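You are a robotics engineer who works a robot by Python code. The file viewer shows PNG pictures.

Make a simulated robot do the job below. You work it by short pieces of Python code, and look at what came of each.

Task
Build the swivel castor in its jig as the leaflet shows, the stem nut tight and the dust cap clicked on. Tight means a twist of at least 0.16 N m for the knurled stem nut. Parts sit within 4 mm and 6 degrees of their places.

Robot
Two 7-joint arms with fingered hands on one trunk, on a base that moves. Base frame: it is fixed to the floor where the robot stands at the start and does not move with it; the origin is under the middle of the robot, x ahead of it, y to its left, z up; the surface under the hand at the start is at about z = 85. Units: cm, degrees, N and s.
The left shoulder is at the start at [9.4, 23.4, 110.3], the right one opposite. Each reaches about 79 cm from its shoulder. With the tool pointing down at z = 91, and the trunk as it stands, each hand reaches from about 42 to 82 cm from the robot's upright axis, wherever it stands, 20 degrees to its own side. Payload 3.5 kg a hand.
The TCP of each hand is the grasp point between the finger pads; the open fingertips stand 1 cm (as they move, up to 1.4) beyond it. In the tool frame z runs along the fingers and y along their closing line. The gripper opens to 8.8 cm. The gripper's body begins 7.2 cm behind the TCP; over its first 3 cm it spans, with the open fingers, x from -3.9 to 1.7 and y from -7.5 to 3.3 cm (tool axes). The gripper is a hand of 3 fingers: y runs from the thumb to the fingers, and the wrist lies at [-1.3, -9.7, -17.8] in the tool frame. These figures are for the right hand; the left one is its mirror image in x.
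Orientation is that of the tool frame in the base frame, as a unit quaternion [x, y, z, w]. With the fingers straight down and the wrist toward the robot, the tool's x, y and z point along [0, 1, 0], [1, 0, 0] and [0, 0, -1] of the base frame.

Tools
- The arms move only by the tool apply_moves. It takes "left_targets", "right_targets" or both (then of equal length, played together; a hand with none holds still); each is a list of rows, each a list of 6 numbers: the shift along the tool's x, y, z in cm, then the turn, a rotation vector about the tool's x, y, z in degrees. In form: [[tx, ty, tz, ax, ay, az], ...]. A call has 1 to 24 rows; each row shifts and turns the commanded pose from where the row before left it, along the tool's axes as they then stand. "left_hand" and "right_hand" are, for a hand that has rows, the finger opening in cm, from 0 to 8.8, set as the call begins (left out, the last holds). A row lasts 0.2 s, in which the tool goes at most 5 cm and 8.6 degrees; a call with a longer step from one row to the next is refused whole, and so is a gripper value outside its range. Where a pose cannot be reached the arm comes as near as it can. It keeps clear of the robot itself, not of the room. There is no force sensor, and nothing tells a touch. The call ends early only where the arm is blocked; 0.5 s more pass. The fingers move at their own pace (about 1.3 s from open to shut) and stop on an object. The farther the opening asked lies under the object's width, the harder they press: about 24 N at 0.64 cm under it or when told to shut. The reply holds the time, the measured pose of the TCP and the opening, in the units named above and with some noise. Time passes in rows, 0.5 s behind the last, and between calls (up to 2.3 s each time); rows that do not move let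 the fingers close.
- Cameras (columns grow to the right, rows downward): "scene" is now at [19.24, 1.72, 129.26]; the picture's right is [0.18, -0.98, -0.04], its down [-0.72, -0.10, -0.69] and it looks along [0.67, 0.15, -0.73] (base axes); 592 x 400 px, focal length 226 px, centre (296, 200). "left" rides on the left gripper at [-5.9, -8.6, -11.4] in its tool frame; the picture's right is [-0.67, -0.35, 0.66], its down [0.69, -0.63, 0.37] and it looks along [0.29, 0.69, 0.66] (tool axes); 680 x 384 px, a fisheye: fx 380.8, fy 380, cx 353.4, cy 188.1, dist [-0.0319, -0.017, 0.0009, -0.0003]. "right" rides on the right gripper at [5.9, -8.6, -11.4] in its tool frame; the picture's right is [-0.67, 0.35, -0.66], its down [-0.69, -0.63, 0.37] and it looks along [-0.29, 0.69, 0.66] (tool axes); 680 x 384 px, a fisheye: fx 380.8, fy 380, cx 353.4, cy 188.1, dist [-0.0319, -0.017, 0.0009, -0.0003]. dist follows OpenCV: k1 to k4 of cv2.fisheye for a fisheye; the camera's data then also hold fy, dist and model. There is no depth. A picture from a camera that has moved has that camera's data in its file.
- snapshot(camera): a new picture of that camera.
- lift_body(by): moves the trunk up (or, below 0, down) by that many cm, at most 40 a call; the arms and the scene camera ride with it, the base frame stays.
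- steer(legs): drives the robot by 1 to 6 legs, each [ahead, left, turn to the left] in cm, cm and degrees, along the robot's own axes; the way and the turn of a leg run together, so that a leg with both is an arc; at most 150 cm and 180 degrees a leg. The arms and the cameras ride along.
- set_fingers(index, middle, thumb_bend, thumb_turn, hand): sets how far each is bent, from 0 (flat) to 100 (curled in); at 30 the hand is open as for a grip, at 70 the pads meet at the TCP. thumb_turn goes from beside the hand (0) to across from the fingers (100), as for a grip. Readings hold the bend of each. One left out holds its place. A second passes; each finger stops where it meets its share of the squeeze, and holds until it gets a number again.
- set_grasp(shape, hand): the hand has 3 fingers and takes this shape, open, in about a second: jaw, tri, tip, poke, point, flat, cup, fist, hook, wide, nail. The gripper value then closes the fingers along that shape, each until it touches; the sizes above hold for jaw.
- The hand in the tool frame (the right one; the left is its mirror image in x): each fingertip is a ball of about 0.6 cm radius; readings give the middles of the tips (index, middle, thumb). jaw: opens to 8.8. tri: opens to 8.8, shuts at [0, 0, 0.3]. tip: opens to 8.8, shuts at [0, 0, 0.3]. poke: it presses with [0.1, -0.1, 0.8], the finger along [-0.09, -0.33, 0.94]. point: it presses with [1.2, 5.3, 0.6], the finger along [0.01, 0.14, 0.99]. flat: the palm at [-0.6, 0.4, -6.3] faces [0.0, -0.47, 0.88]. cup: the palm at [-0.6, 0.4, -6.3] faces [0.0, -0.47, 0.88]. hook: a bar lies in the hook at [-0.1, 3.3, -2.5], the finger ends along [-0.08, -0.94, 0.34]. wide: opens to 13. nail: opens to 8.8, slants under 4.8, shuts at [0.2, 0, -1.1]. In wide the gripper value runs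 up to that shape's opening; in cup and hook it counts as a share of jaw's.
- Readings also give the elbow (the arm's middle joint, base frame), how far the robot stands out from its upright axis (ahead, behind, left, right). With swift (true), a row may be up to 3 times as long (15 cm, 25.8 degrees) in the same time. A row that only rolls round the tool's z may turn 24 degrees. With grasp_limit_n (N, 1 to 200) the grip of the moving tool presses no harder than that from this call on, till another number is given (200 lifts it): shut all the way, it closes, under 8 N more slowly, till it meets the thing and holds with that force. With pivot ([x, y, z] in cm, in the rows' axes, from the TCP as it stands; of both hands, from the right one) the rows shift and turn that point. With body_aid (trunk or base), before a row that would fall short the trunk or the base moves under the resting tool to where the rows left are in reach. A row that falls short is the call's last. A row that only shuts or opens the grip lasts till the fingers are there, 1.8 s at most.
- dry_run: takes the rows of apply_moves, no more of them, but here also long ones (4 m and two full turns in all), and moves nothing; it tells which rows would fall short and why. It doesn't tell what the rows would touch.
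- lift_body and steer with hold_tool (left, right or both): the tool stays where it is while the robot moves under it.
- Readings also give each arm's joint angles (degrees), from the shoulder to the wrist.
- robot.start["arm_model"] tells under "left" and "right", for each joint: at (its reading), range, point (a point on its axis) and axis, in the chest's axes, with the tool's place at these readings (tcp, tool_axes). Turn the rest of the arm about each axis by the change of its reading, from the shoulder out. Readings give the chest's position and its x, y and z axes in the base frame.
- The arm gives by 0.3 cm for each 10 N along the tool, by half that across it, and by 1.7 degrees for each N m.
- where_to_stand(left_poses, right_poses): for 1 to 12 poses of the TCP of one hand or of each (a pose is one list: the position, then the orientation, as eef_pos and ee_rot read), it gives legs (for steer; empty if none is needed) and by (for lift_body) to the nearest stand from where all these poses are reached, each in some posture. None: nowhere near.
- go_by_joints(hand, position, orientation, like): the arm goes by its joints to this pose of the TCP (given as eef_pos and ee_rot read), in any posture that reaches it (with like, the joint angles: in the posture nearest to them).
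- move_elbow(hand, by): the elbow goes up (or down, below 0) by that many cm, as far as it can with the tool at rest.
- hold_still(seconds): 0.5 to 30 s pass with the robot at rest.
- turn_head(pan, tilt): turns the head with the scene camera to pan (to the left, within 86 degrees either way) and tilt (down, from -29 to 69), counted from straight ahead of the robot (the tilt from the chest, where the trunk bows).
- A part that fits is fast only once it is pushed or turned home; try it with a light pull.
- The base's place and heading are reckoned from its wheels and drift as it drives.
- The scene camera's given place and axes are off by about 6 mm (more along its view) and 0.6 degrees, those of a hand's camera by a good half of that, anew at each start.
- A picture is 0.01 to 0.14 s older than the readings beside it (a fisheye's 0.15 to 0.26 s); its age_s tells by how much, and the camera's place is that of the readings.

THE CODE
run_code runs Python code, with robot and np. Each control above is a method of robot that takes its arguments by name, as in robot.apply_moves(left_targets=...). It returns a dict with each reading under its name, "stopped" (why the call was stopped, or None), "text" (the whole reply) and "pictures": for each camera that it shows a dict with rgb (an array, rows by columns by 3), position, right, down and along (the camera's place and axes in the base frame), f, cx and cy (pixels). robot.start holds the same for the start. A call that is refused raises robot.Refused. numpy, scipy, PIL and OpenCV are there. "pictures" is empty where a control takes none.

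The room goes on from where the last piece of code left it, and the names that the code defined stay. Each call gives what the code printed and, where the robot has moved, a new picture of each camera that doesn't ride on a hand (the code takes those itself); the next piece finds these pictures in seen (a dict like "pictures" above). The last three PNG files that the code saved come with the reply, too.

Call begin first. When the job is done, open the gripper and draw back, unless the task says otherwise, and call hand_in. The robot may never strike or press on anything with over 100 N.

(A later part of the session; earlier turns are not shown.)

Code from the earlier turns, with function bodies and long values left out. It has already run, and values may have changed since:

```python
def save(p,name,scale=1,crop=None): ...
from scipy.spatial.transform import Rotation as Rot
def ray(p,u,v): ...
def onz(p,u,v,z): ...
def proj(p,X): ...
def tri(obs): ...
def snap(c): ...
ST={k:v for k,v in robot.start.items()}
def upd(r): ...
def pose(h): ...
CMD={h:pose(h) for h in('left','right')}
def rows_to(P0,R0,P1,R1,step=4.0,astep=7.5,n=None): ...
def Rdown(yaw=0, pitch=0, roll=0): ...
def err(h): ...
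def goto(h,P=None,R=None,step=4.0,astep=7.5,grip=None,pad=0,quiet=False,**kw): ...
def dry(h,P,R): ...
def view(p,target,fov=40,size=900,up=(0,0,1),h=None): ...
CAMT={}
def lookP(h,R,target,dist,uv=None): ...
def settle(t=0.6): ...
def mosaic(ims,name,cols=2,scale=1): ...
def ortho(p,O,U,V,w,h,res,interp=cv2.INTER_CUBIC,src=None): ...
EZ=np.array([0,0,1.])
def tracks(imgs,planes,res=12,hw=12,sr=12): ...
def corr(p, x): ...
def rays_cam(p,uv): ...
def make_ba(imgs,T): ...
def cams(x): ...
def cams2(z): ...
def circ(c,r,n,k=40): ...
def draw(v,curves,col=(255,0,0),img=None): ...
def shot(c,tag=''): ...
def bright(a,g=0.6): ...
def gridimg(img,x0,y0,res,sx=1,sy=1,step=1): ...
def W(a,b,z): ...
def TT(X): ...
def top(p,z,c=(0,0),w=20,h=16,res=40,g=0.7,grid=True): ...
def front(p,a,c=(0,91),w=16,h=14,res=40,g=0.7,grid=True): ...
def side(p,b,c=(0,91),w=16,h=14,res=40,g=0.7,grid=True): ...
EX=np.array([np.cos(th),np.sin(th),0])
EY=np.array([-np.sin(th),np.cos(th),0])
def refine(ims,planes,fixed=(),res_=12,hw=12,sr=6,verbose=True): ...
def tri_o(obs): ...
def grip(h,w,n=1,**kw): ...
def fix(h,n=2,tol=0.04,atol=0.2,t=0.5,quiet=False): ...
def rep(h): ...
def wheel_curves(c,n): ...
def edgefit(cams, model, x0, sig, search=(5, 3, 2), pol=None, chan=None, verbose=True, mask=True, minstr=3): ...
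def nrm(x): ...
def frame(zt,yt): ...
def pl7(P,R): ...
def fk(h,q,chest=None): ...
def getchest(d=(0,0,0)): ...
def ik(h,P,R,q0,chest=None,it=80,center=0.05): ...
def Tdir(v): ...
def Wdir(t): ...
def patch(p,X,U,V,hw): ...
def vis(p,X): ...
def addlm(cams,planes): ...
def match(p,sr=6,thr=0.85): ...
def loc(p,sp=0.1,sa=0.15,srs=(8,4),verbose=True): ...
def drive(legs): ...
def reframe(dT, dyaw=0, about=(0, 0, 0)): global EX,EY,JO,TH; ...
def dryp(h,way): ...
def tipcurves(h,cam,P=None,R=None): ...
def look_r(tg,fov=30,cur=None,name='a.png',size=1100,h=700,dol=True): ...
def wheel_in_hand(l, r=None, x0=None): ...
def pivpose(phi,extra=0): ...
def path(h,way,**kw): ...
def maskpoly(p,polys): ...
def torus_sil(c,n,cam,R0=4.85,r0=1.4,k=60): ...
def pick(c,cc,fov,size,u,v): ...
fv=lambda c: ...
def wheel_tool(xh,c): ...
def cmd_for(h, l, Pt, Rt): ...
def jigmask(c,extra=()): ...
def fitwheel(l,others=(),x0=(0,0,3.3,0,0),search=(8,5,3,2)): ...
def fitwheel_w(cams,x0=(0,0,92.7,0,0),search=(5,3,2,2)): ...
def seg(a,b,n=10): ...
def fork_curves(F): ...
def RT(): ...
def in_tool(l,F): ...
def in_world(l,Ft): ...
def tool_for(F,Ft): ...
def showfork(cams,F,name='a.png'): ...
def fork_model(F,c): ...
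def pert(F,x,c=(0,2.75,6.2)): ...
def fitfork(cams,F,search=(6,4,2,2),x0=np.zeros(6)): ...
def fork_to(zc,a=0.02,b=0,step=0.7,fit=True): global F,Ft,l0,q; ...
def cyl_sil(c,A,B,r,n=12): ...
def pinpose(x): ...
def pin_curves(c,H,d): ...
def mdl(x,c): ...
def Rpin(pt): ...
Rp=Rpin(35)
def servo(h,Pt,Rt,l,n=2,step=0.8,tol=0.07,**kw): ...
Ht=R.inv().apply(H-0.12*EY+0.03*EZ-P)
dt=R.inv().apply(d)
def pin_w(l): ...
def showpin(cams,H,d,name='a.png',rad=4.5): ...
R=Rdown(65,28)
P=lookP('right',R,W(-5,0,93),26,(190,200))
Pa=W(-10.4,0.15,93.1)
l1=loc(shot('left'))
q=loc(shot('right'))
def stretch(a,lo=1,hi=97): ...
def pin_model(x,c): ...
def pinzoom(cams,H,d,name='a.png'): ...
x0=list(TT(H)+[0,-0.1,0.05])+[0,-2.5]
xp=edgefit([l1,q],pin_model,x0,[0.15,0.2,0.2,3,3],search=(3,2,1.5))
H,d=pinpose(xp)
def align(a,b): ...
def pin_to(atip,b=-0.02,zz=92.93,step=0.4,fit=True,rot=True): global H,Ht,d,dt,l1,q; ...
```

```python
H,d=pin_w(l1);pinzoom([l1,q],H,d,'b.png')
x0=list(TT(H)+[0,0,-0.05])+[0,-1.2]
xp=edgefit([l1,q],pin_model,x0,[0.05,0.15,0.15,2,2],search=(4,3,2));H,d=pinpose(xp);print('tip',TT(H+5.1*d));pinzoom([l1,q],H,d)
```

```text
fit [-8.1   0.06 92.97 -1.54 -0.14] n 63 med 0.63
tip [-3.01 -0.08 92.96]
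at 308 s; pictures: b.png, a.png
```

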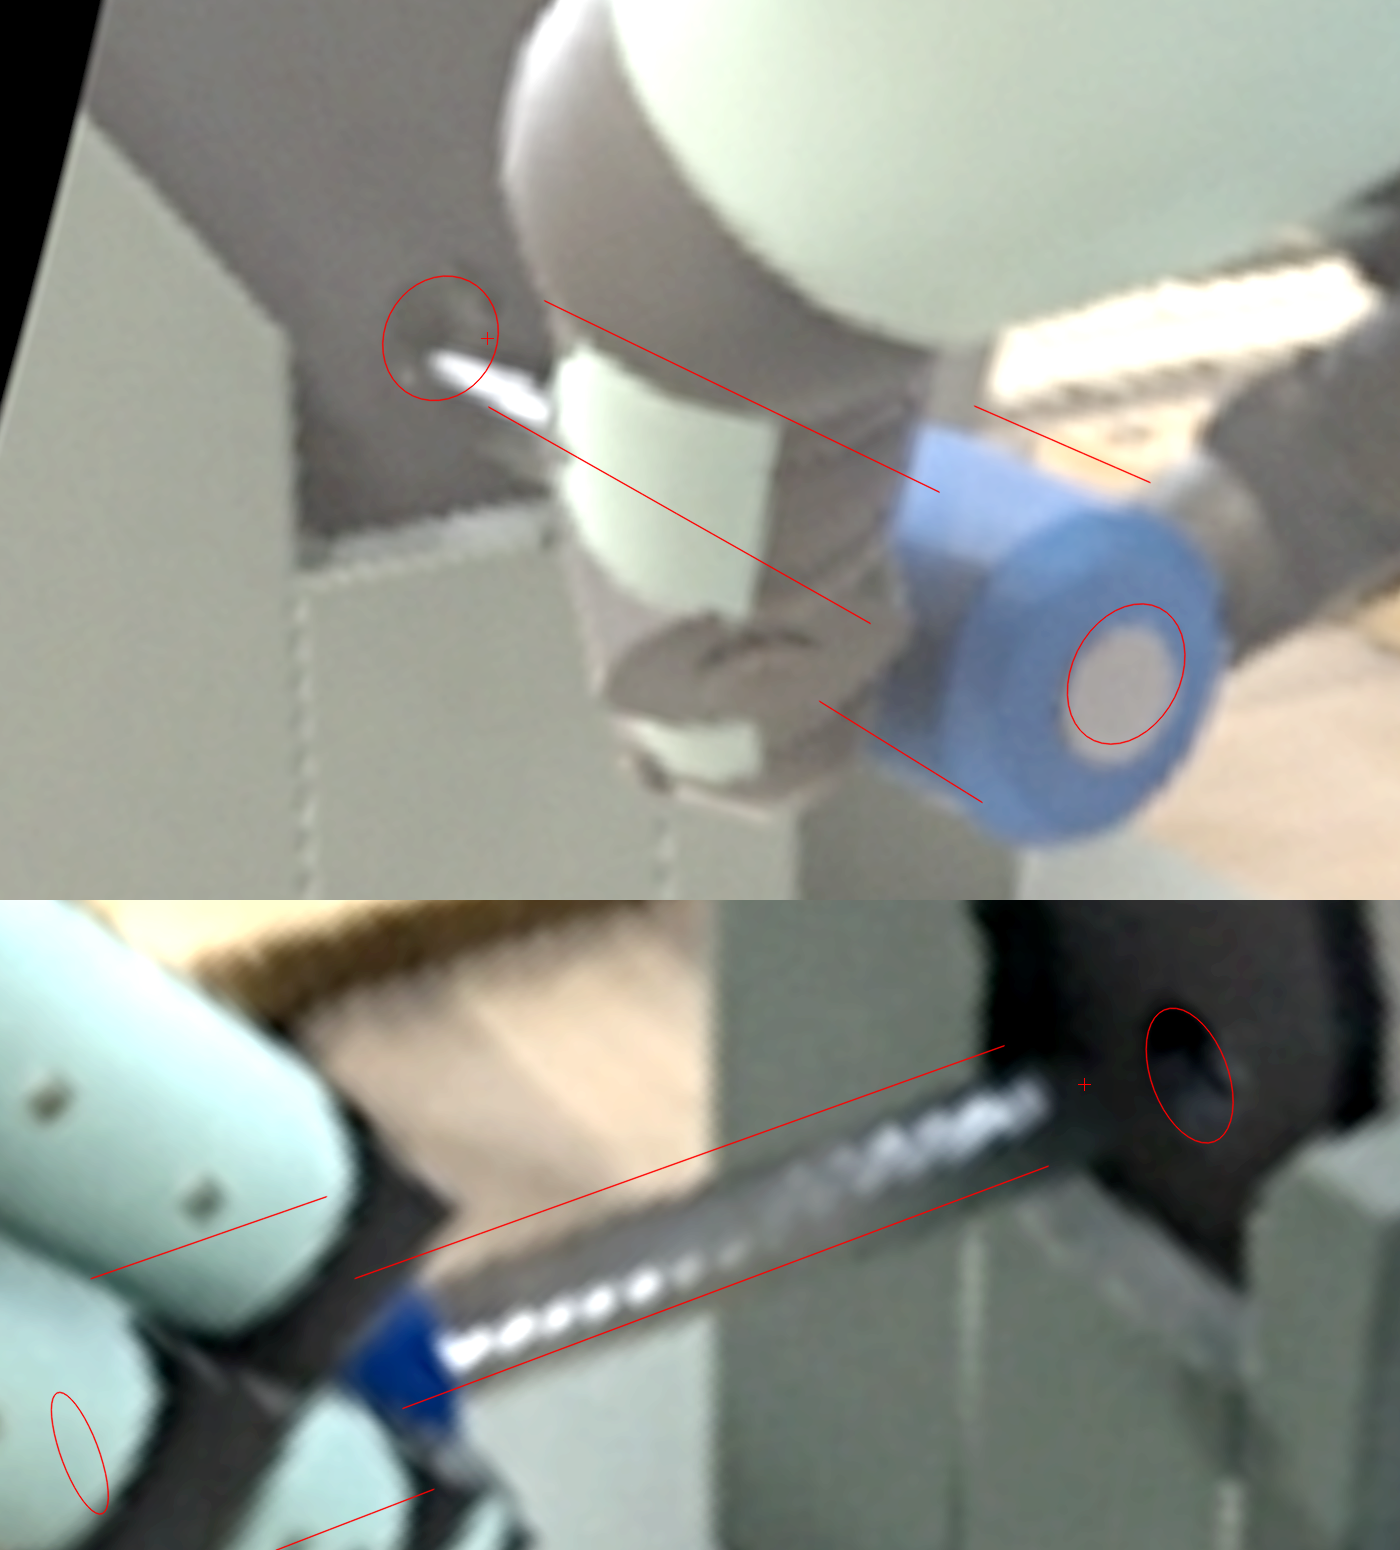

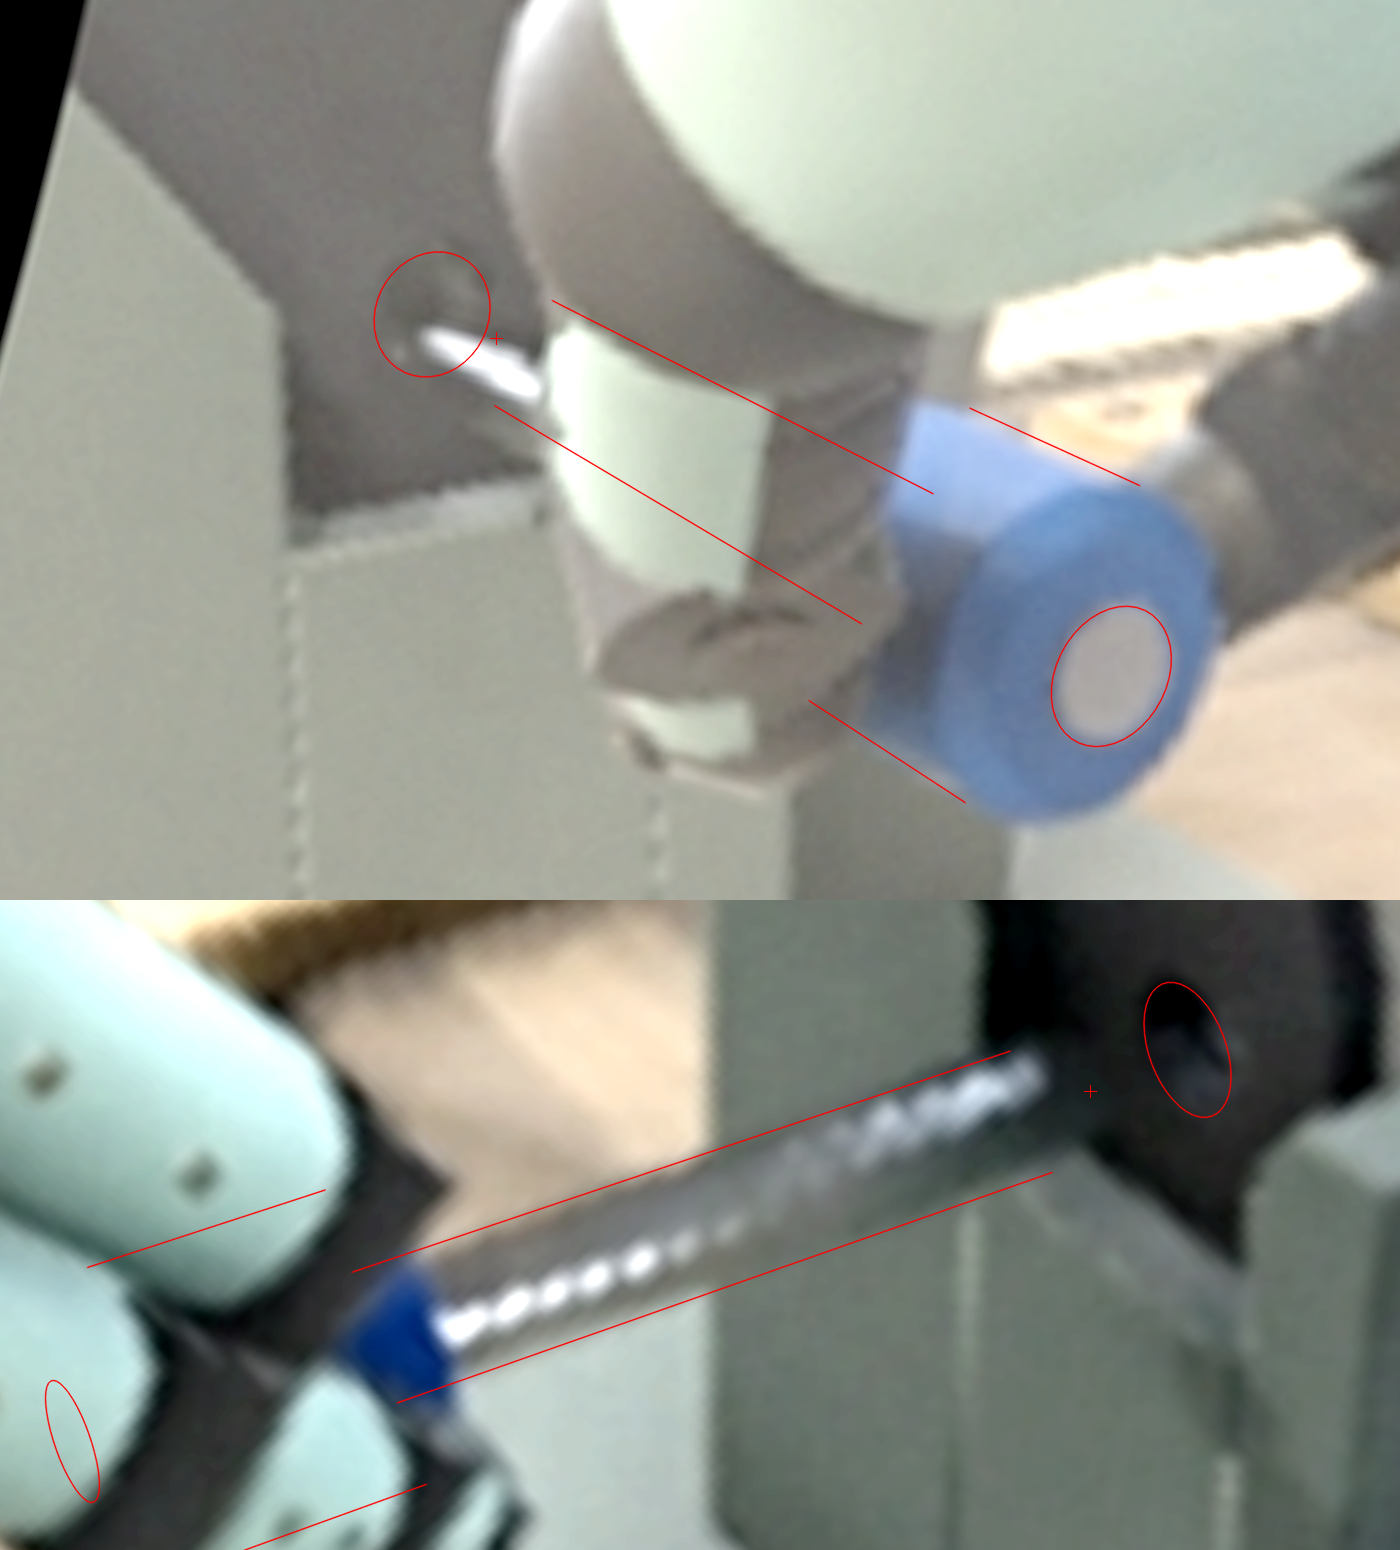

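```python
H=W(-8.1,0.05,92.97);d=EX-0.01*EY-0.004*EZ;d/=np.linalg.norm(d)
P,R=l1['tcp'];Ht=R.inv().apply(H-P);dt=R.inv().apply(d)
def pin_push(da,step=0.2,db=0,dz=0):
    global l1,q,H,d
    goto('left',CMD['left'][0]+da*EX+db*EY+dz*EZ,step=step,quiet=True);settle();rep('left')
    l1=loc(shot('left'));q=loc(shot('right'));H,d=pin_w(l1);print('pred head',TT(H),'tip',TT(H+5.1*d));pinzoom([l1,q],H,d)
pin_push(1.5)
```

```text
left T [-7.36  0.17 93.1 ] err [0.09 0.06 0.21] [-0.01 -0.2  -0.07] w 1.4 [[0.05, 1.34, 0.33], [0.69, -0.18, -4.96], [0.0, -1.18, 0.16]]
loc n 36 med 0.08 dTCP [-0.1   0.1   0.07] drot [ 0.11  0.09 -0.12]
loc n 55 med 0.11 dTCP [0.07 0.03 0.02] drot [ 0.01 -0.1  -0.13]
pred head [-6.54 -0.   93.  ] tip [-1.44 -0.07 92.98]
at 311 s; pictures: scene, a.png
```

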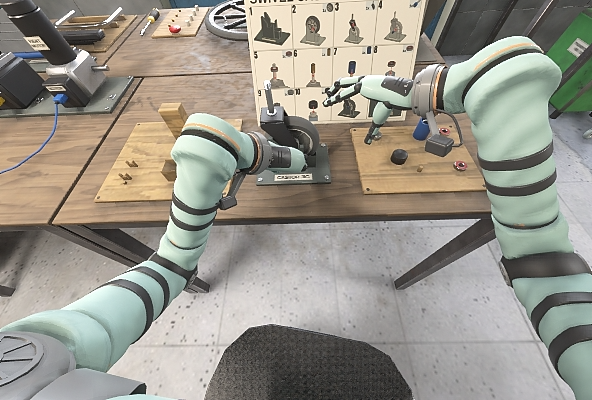

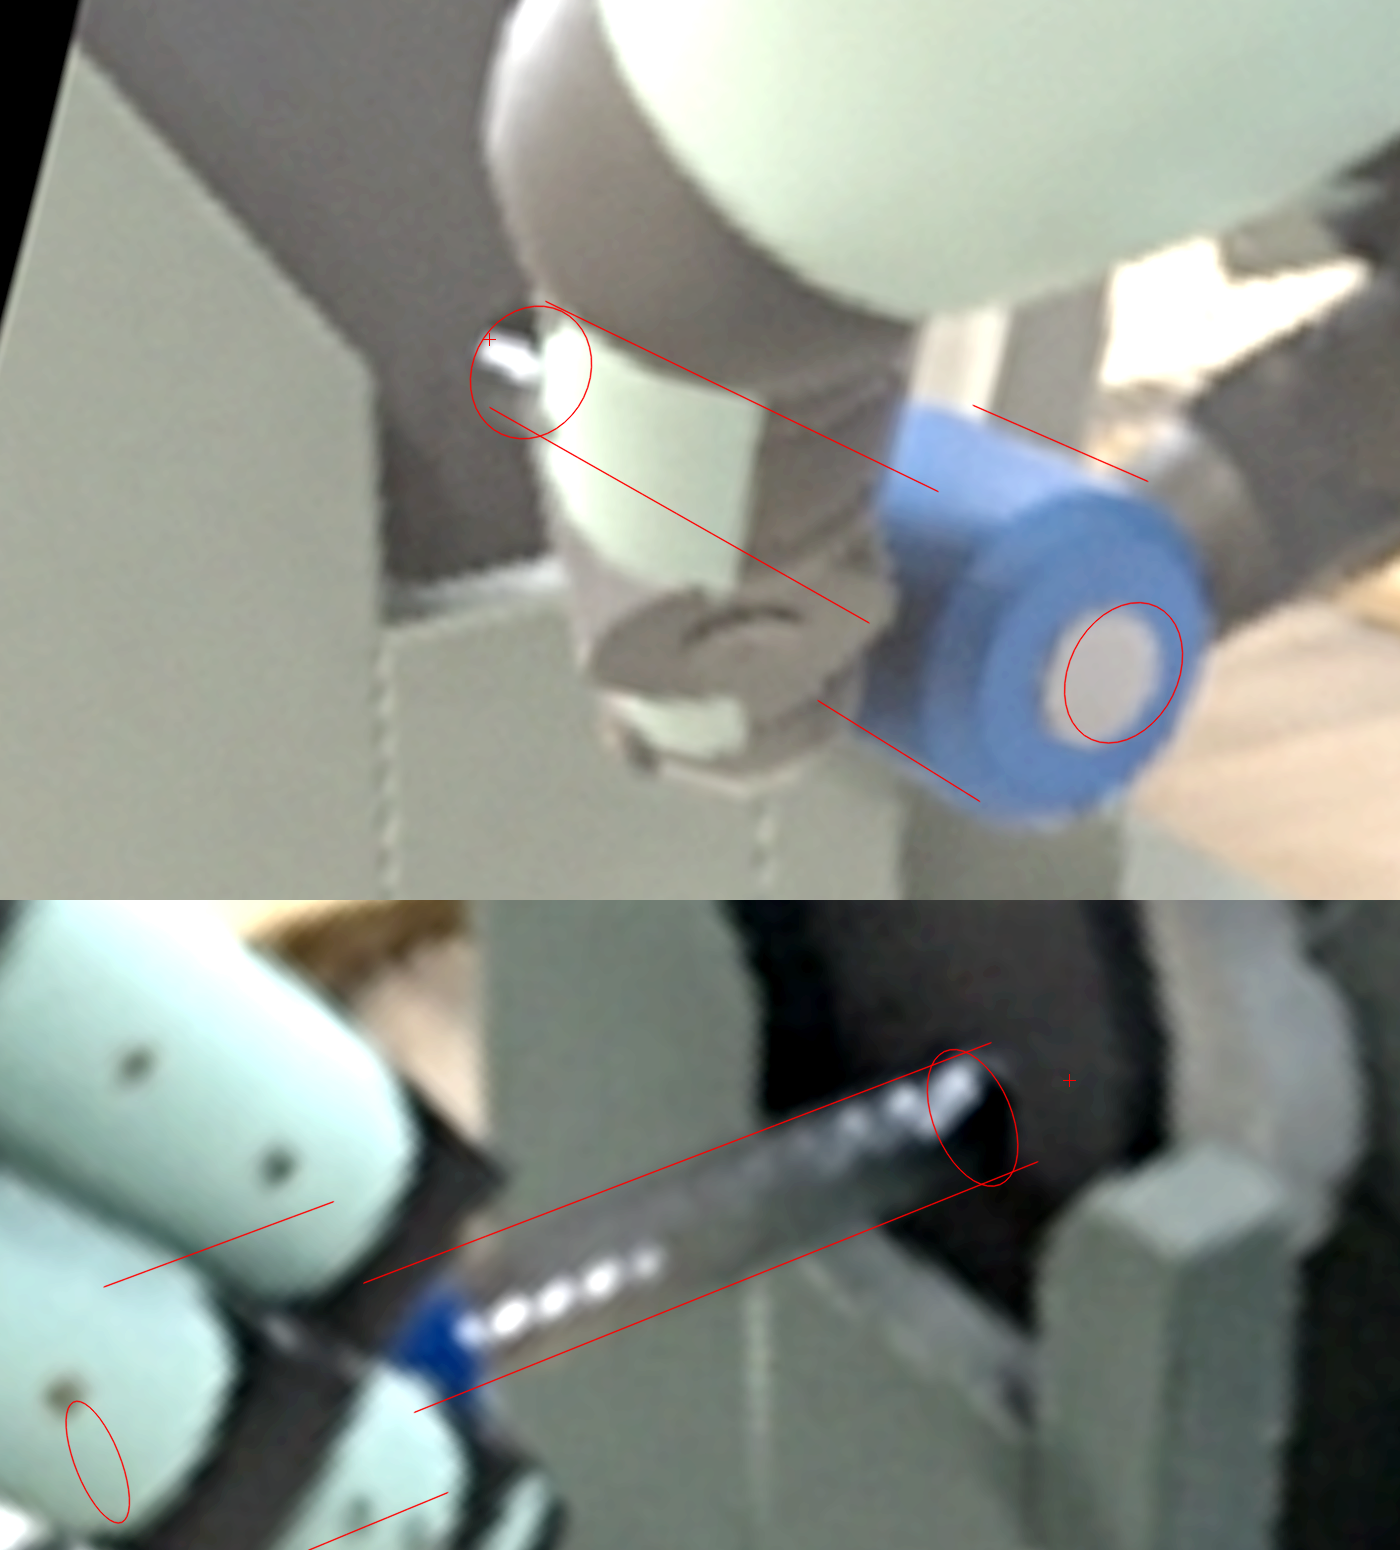

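```python
pin_push(1.7,db=-0.03);pinzoom([l1,q],H,d,'b.png')
pin_push(1.6)
```

```text
left T [-5.52  0.2  93.07] err [0.23 0.13 0.18] [-0.05 -0.2   0.03] w 1.23 [[0.03, 1.21, 0.23], [0.69, -0.18, -4.96], [-0.03, -1.38, 0.32]]
loc n 35 med 0.08 dTCP [-0.04  0.12 -0.09] drot [0.2  0.2  0.01]
loc n 51 med 0.13 dTCP [0.07 0.02 0.03] drot [ 0.03 -0.07 -0.08]
pred head [-4.64  0.05 92.8 ] tip [ 0.46  0.01 92.77]
left T [-4.06 -0.04 92.94] err [ 0.1  -0.12  0.05] [-0.05 -0.2   0.03] w 1.23 [[0.03, 1.21, 0.23], [0.69, -0.18, -4.96], [-0.03, -1.38, 0.32]]
loc n 33 med 0.11 dTCP [-0.02  0.06  0.03] drot [0.03 0.05 0.02]
loc n 50 med 0.12 dTCP [0.07 0.01 0.03] drot [ 0.03 -0.07 -0.09]
pred head [-3.16 -0.25 92.8 ] tip [ 1.94 -0.29 92.78]
at 316 s; pictures: scene, b.png, a.png
```

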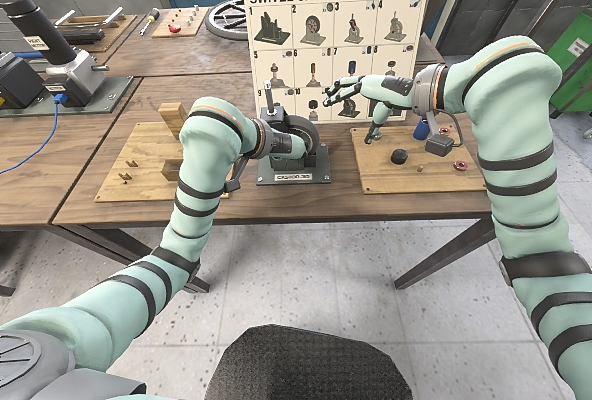

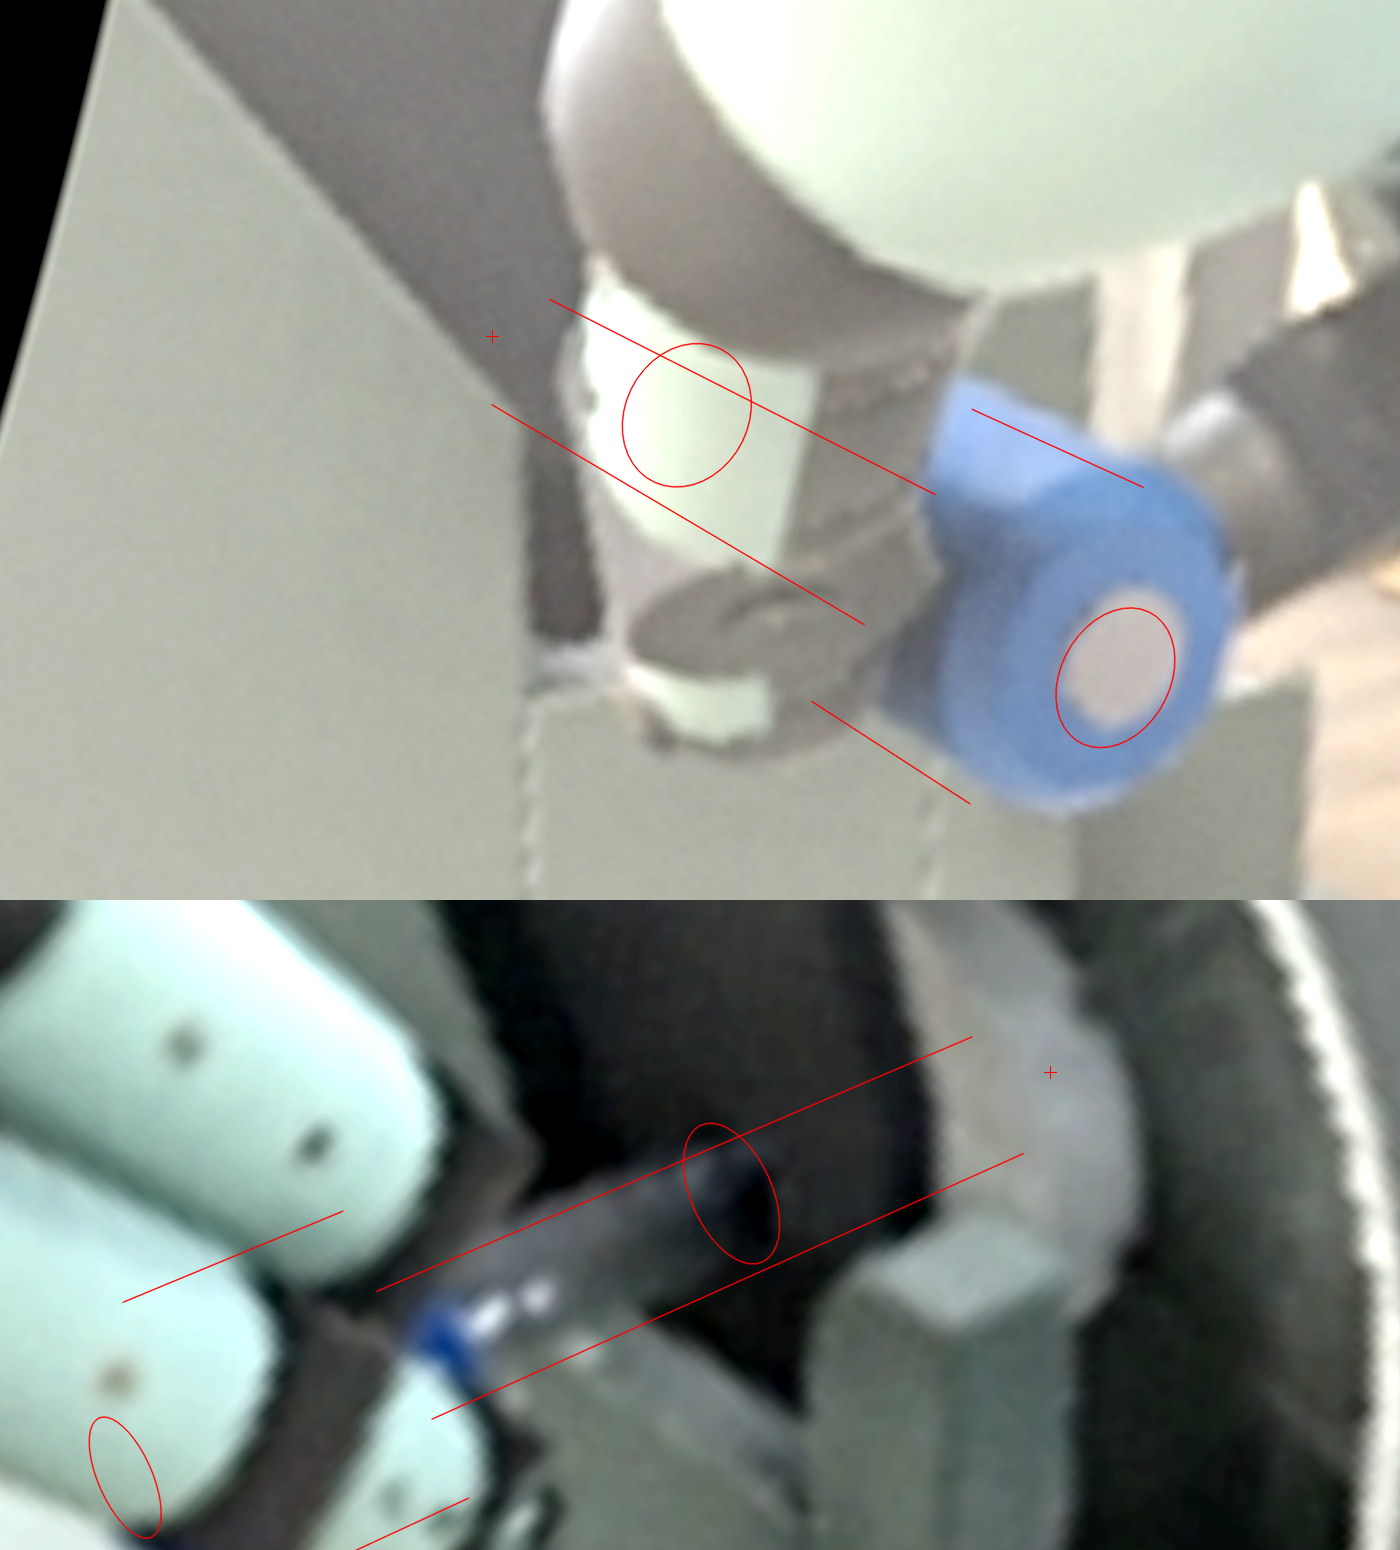

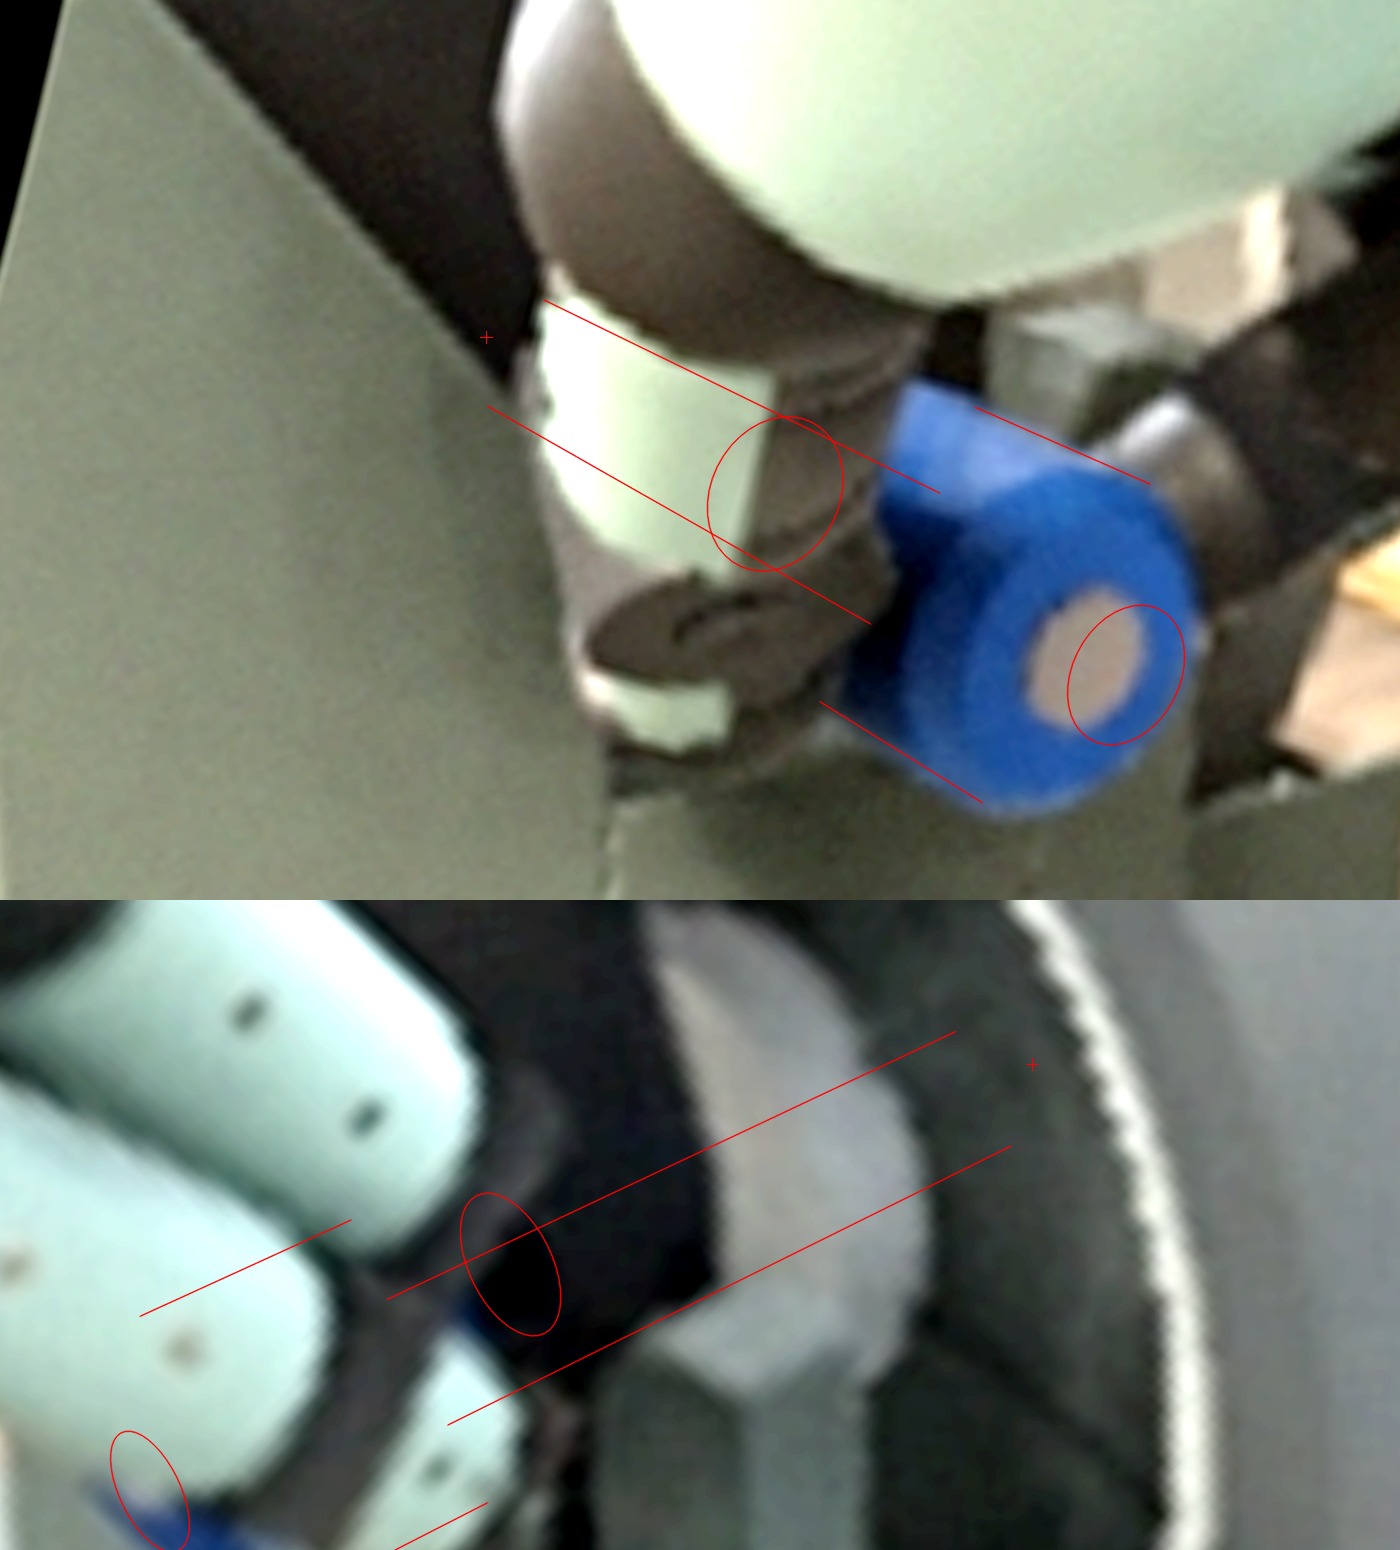

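```python
grip('left',3.2,grasp_limit_n=200);settle()
goto('left',CMD['left'][0]-3.5*EX+0.8*EZ,step=0.7);settle()
l1=loc(shot('left'));q=loc(shot('right'))
def headfit(cams,a0):
    def mdl(x,c):
        H=W(x[0],x[1],x[2]);return [(k,0) for k in cyl_sil(c,H-1.45*EX,H-0.2*EX,0.9,8)]+[(circ(H-1.9*EX,0.36,EX,14),0)]
    x=edgefit(cams,mdl,[a0,0,92.92],[0.4,0.1,0.1],search=(5,3,2));H=W(*x);out=[]
    for c in cams:
        v=view(c,H,fov=2*np.degrees(np.arctan(3.5/np.linalg.norm(H-c['position']))),size=750);v['rgb']=stretch(bright(v['rgb'],0.6))
        out.append(draw(v,cyl_sil(c,H-1.5*EX,H,0.9)+[circ(H-1.9*EX,0.36,EX),circ(H,0.9,EX)]))
    mosaic(out,'a.png');return x
xh_=headfit([l1,q],-3.05)
ft=np.array([0.09,-0.33,0.94]);ft/=np.linalg.norm(ft)
for pt in (50,60,70):
    R=Rpin(pt)*align(ft,np.array([0,0,1.]));print(pt,dryp('left',[(W(-8,0,93.5),R),(W(-4.5,0,93.3),R)])[:150],TT(W(-4.5,0,93.3)+R.apply(CAMT['left']['position'])))
```

```text
left at [44.68  9.2  93.97] err [ 0.06 -0.07  0.28] [ 0.1  -0.34  0.08] w 3.28
loc n 36 med 0.09 dTCP [0.02 0.02 0.02] drot [ 0.21  0.04 -0.02]
loc n 53 med 0.11 dTCP [0.07 0.03 0.01] drot [ 0.02 -0.09 -0.13]
fit [-3.1  -0.05 92.91] n 50 med 0.27
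50 every row is in reach
left fingertips at the last pose, as now bent (base frame): [[47.9, 7.6, 93.9], [45.5, 11.0, 96.7], [48.2, 12.0, 93.0]] [-14.07  11.87  94.88]
60 every row is in reach
left fingertips at the last pose, as now bent (base frame): [[47.8, 7.6, 93.7], [45.0, 10.9, 96.2], [48.2, 12.0, 93.0]] [-14.2   11.87  93.2 ]
70 every row is in reach
left fingertips at the last pose, as now bent (base frame): [[47.9, 7.6, 93.6], [44.7, 10.8, 95.7], [48.4, 12.0, 93.1]] [-14.04  11.87  91.51]
at 320 s; pictures: scene, a.png
```

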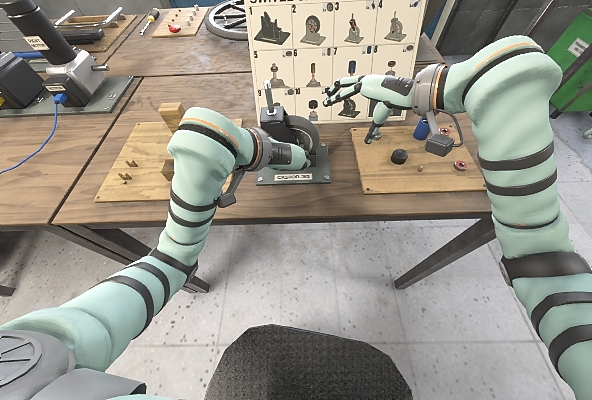

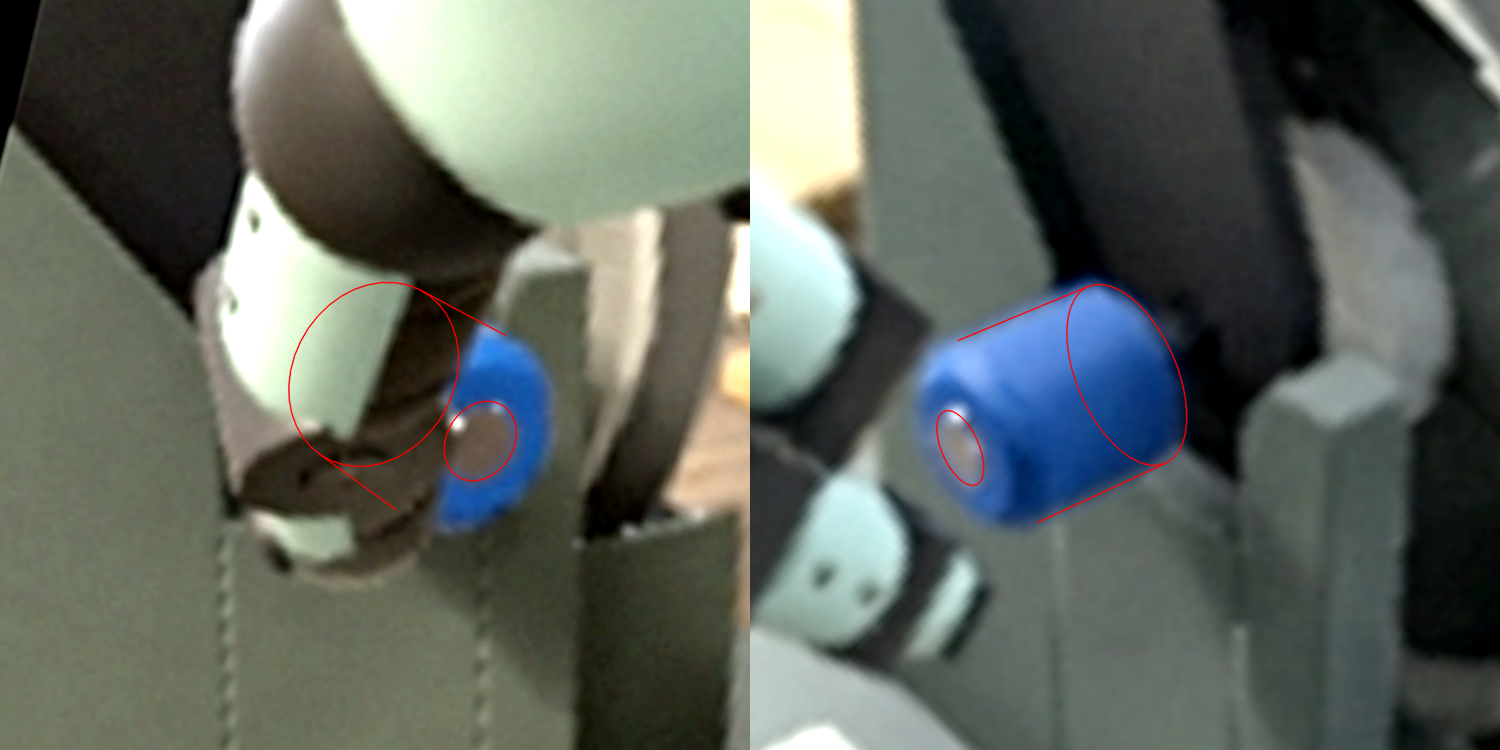

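```python
Rk=Rpin(68)*align(ft,np.array([0,0,1.]))
goto('left',W(-8.3,0.5,93.6),step=1);goto('left',W(-8.3,0,93.4),Rk,step=1,astep=4)
upd(robot.set_grasp(shape='poke',hand='left'));settle();rep('left')
tipT=np.array(ST['left_fingertips'][0])
l1=loc(shot('left'))
Pk=W(-6.3,-0.05,92.92)-Rk.apply(tipT)
l1=servo('left',Pk,Rk,l1,2,step=0.5)
q=loc(shot('right'));out=[]
for c in (l1,q):
    H=W(*xh_);v=view(c,H-2*EX,fov=2*np.degrees(np.arctan(4.5/np.linalg.norm(H-c['position']))),size=750);v['rgb']=stretch(bright(v['rgb'],0.6))
    out.append(draw(v,tipcurves('left',v,*l1['tcp'])))
mosaic(out,'a.png')
```

```text
left at [44.08  9.62 93.83] err [0.17 0.06 0.23] [ 0.13 -0.19 -0.04] w 3.28
left at [44.24  9.1  93.76] err [0.24 0.03 0.36] [ 0.04  0.02 -0.05] w 3.28
left T [-8.05 -0.05 93.73] err [ 0.25 -0.05  0.33] [ 0.09  0.16 -0.05] w 0.02 [[-0.2, 0.07, 0.39], [0.73, -0.29, -3.9], [-0.53, -0.26, -3.41]]
loc n 19 med 0.11 dTCP [ 0.06  0.07 -0.02] drot [ 0.08  0.03 -0.03]
left true [-6.69  0.18 93.17] err [-0.18  0.04 -0.09] [ 0.08 -0.21 -0.2 ]
left true [-6.59  0.22 93.24] err [-0.08  0.08 -0.01] [-0.38  0.35  0.28]
loc n 63 med 0.1 dTCP [0.06 0.03 0.01] drot [ 0.   -0.11 -0.15]
at 328 s; pictures: scene, a.png
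```

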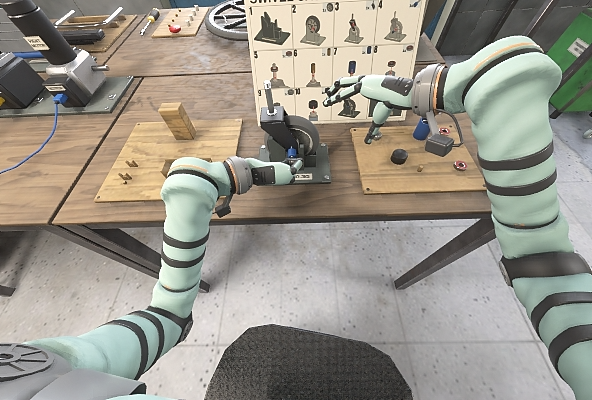

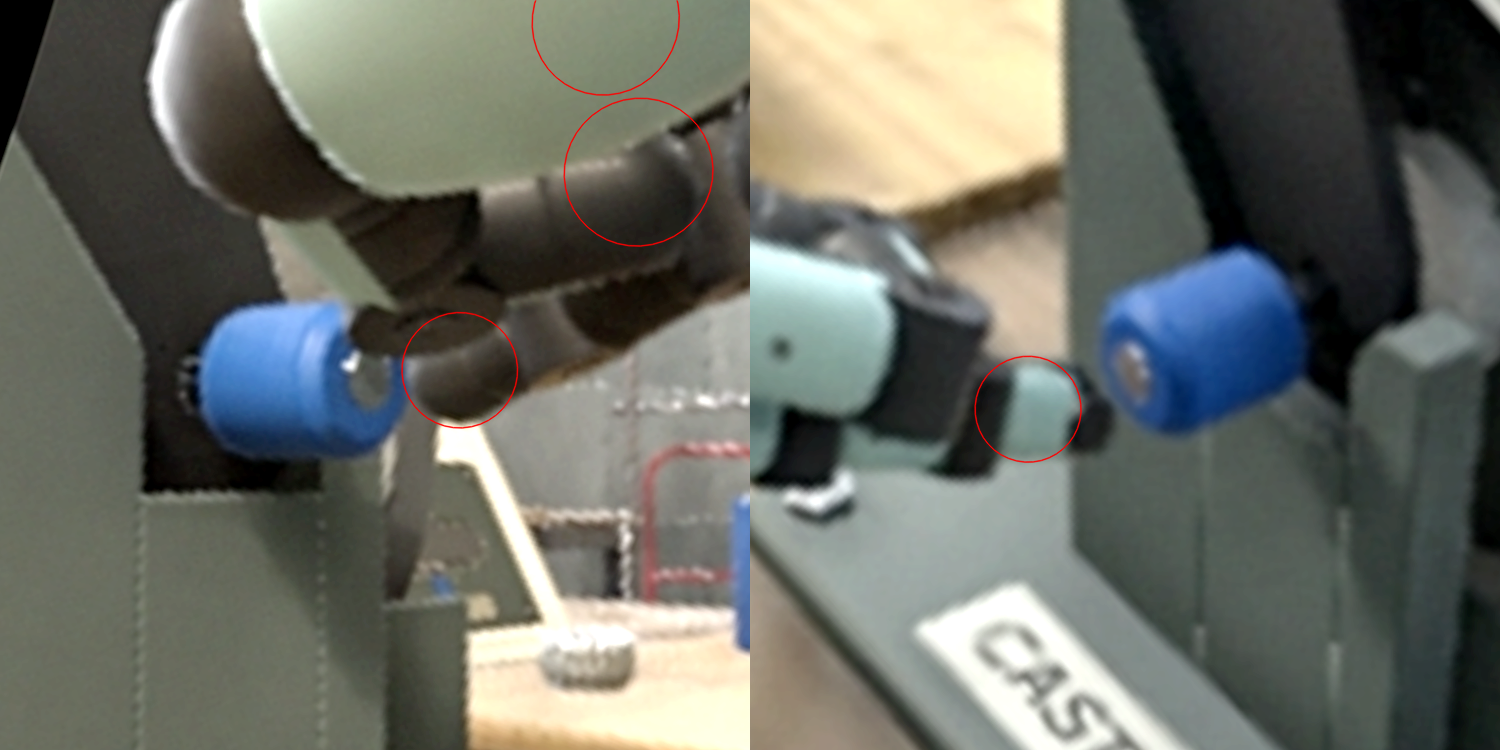

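```python
def poke(da,step=0.15):
    global l1,q,xh_
    goto('left',CMD['left'][0]+da*EX,step=step,quiet=True);settle();rep('left')
    l1=loc(shot('left'));q=loc(shot('right'))
    print('tip true',TT(l1['tcp'][0]+l1['tcp'][1].apply(ST['left_fingertips'][0])))
    def mdl(x,c):
        H=W(x[0],x[1],x[2]);t=np.radians(np.linspace(-80,80,16));cp=c['position']-H;u=cp-EX*(cp@EX);u/=np.linalg.norm(u);w=np.cross(EX,u)
        return [(k,0) for k in cyl_sil(c,H-1.3*EX,H-0.2*EX,0.9,8)]+[(H+0.9*(np.cos(t)[:,None]*u+np.sin(t)[:,None]*w),0)]
    bl=lambda a:a[...,2]-a[...,0]
    x0=[min(-2.2,max(xh_[0],TT(l1['tcp'][0])[0]+0.3+0.5+1.9)),-0.05,92.92]
    xh_=edgefit([l1,q],mdl,x0,[0.4,0.1,0.1],search=(8,4,2),chan=bl);H=W(*xh_);out=[]
    for c in (l1,q):
        v=view(c,W(-3,0,93),fov=2*np.degrees(np.arctan(3.5/np.linalg.norm(H-c['position']))),size=750);v['rgb']=stretch(bright(v['rgb'],0.6))
        out.append(draw(v,cyl_sil(c,H-1.5*EX,H,0.9)+[circ(H,0.9,EX)]))
    mosaic(out,'a.png')
poke(1.3)
```

```text
left T [-5.26  0.02 93.19] err [ 0.09 -0.06  0.16] [-0.18  0.29 -0.13] w 0.02 [[-0.2, 0.07, 0.39], [0.73, -0.29, -3.9], [-0.48, -0.26, -3.45]]
loc n 21 med 0.16 dTCP [-0.11  0.13  0.02] drot [0.15 0.05 0.  ]
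loc n 66 med 0.11 dTCP [0.06 0.05 0.01] drot [ 0.02 -0.12 -0.14]
tip true [-5.16 -0.04 92.87]
fit [-2.49 -0.06 92.95] n 61 med 0.22
at 331 s; pictures: scene, a.png
```

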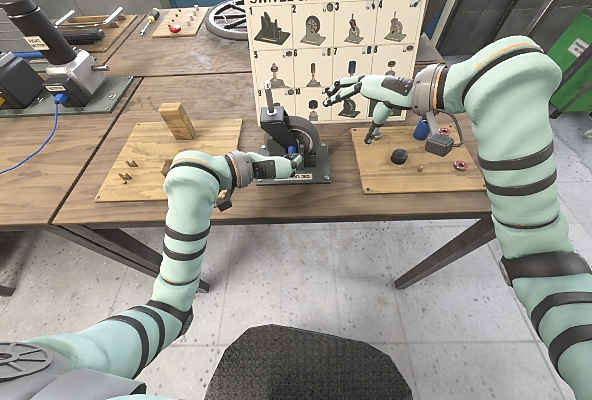

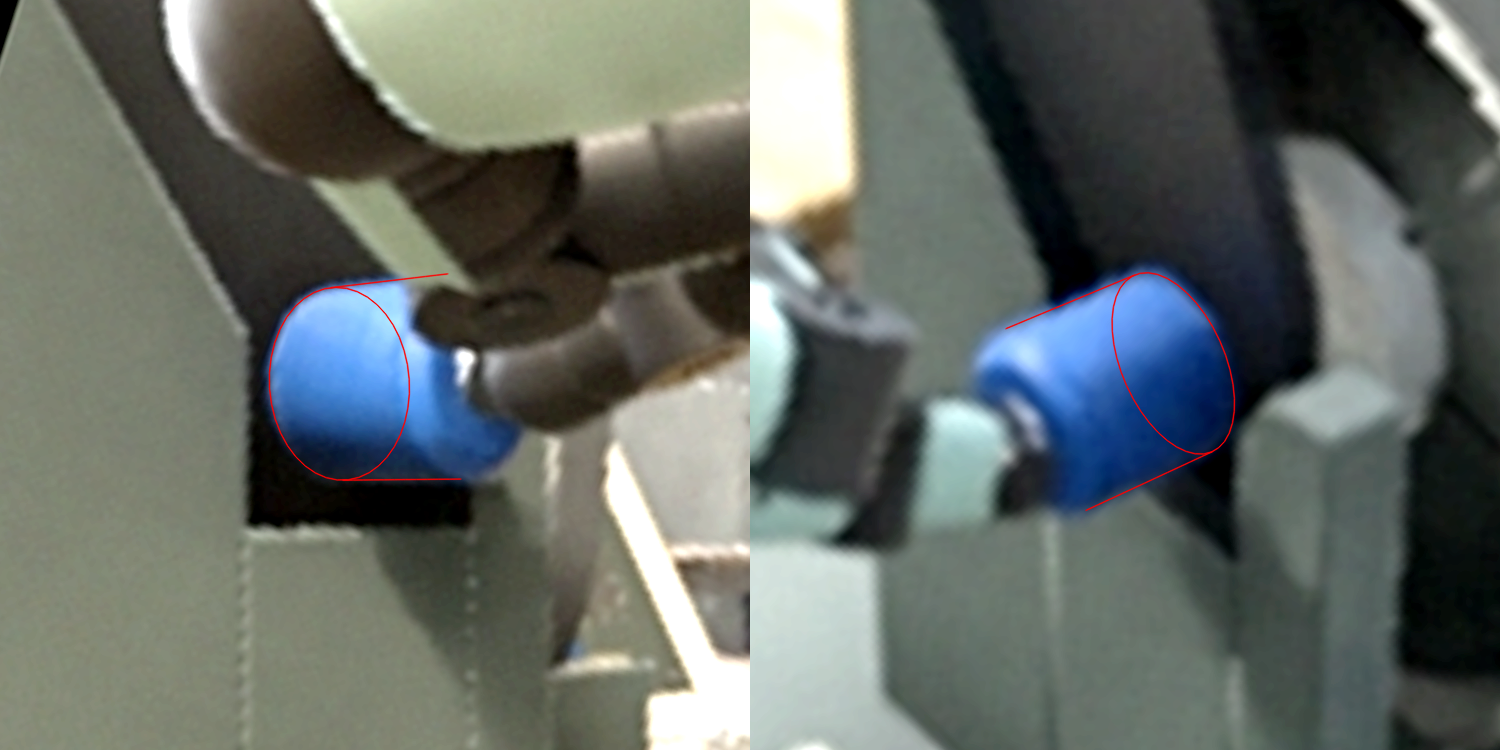

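```python
poke(0.3,0.1);poke(0.25,0.1)
```

```text
left T [-5.09  0.13 93.16] err [-0.04  0.04  0.13] [-0.18  0.29 -0.13] w 0.02 [[-0.2, 0.07, 0.39], [0.73, -0.29, -3.9], [-0.48, -0.26, -3.45]]
loc n 21 med 0.15 dTCP [0.01 0.3  0.03] drot [0.14 0.02 0.12]
loc n 65 med 0.1 dTCP [0.06 0.05 0.  ] drot [ 0.02 -0.13 -0.14]
tip true [-4.87  0.23 92.85]
fit [-2.27 -0.04 92.96] n 56 med 0.22
left T [-4.78  0.14 93.3 ] err [0.02 0.06 0.27] [-0.03  0.25 -0.17] w 0.02 [[-0.13, 0.01, 0.2], [0.73, -0.29, -3.9], [-0.48, -0.26, -3.45]]
loc n 21 med 0.15 dTCP [-0.03  0.15  0.03] drot [0.15 0.03 0.01]
loc n 65 med 0.11 dTCP [0.05 0.06 0.02] drot [-0.   -0.12 -0.15]
tip true [-4.71  0.21 93.13]
fit [-2.12 -0.05 92.98] n 53 med 0.35
at 334 s; pictures: scene, a.png
```

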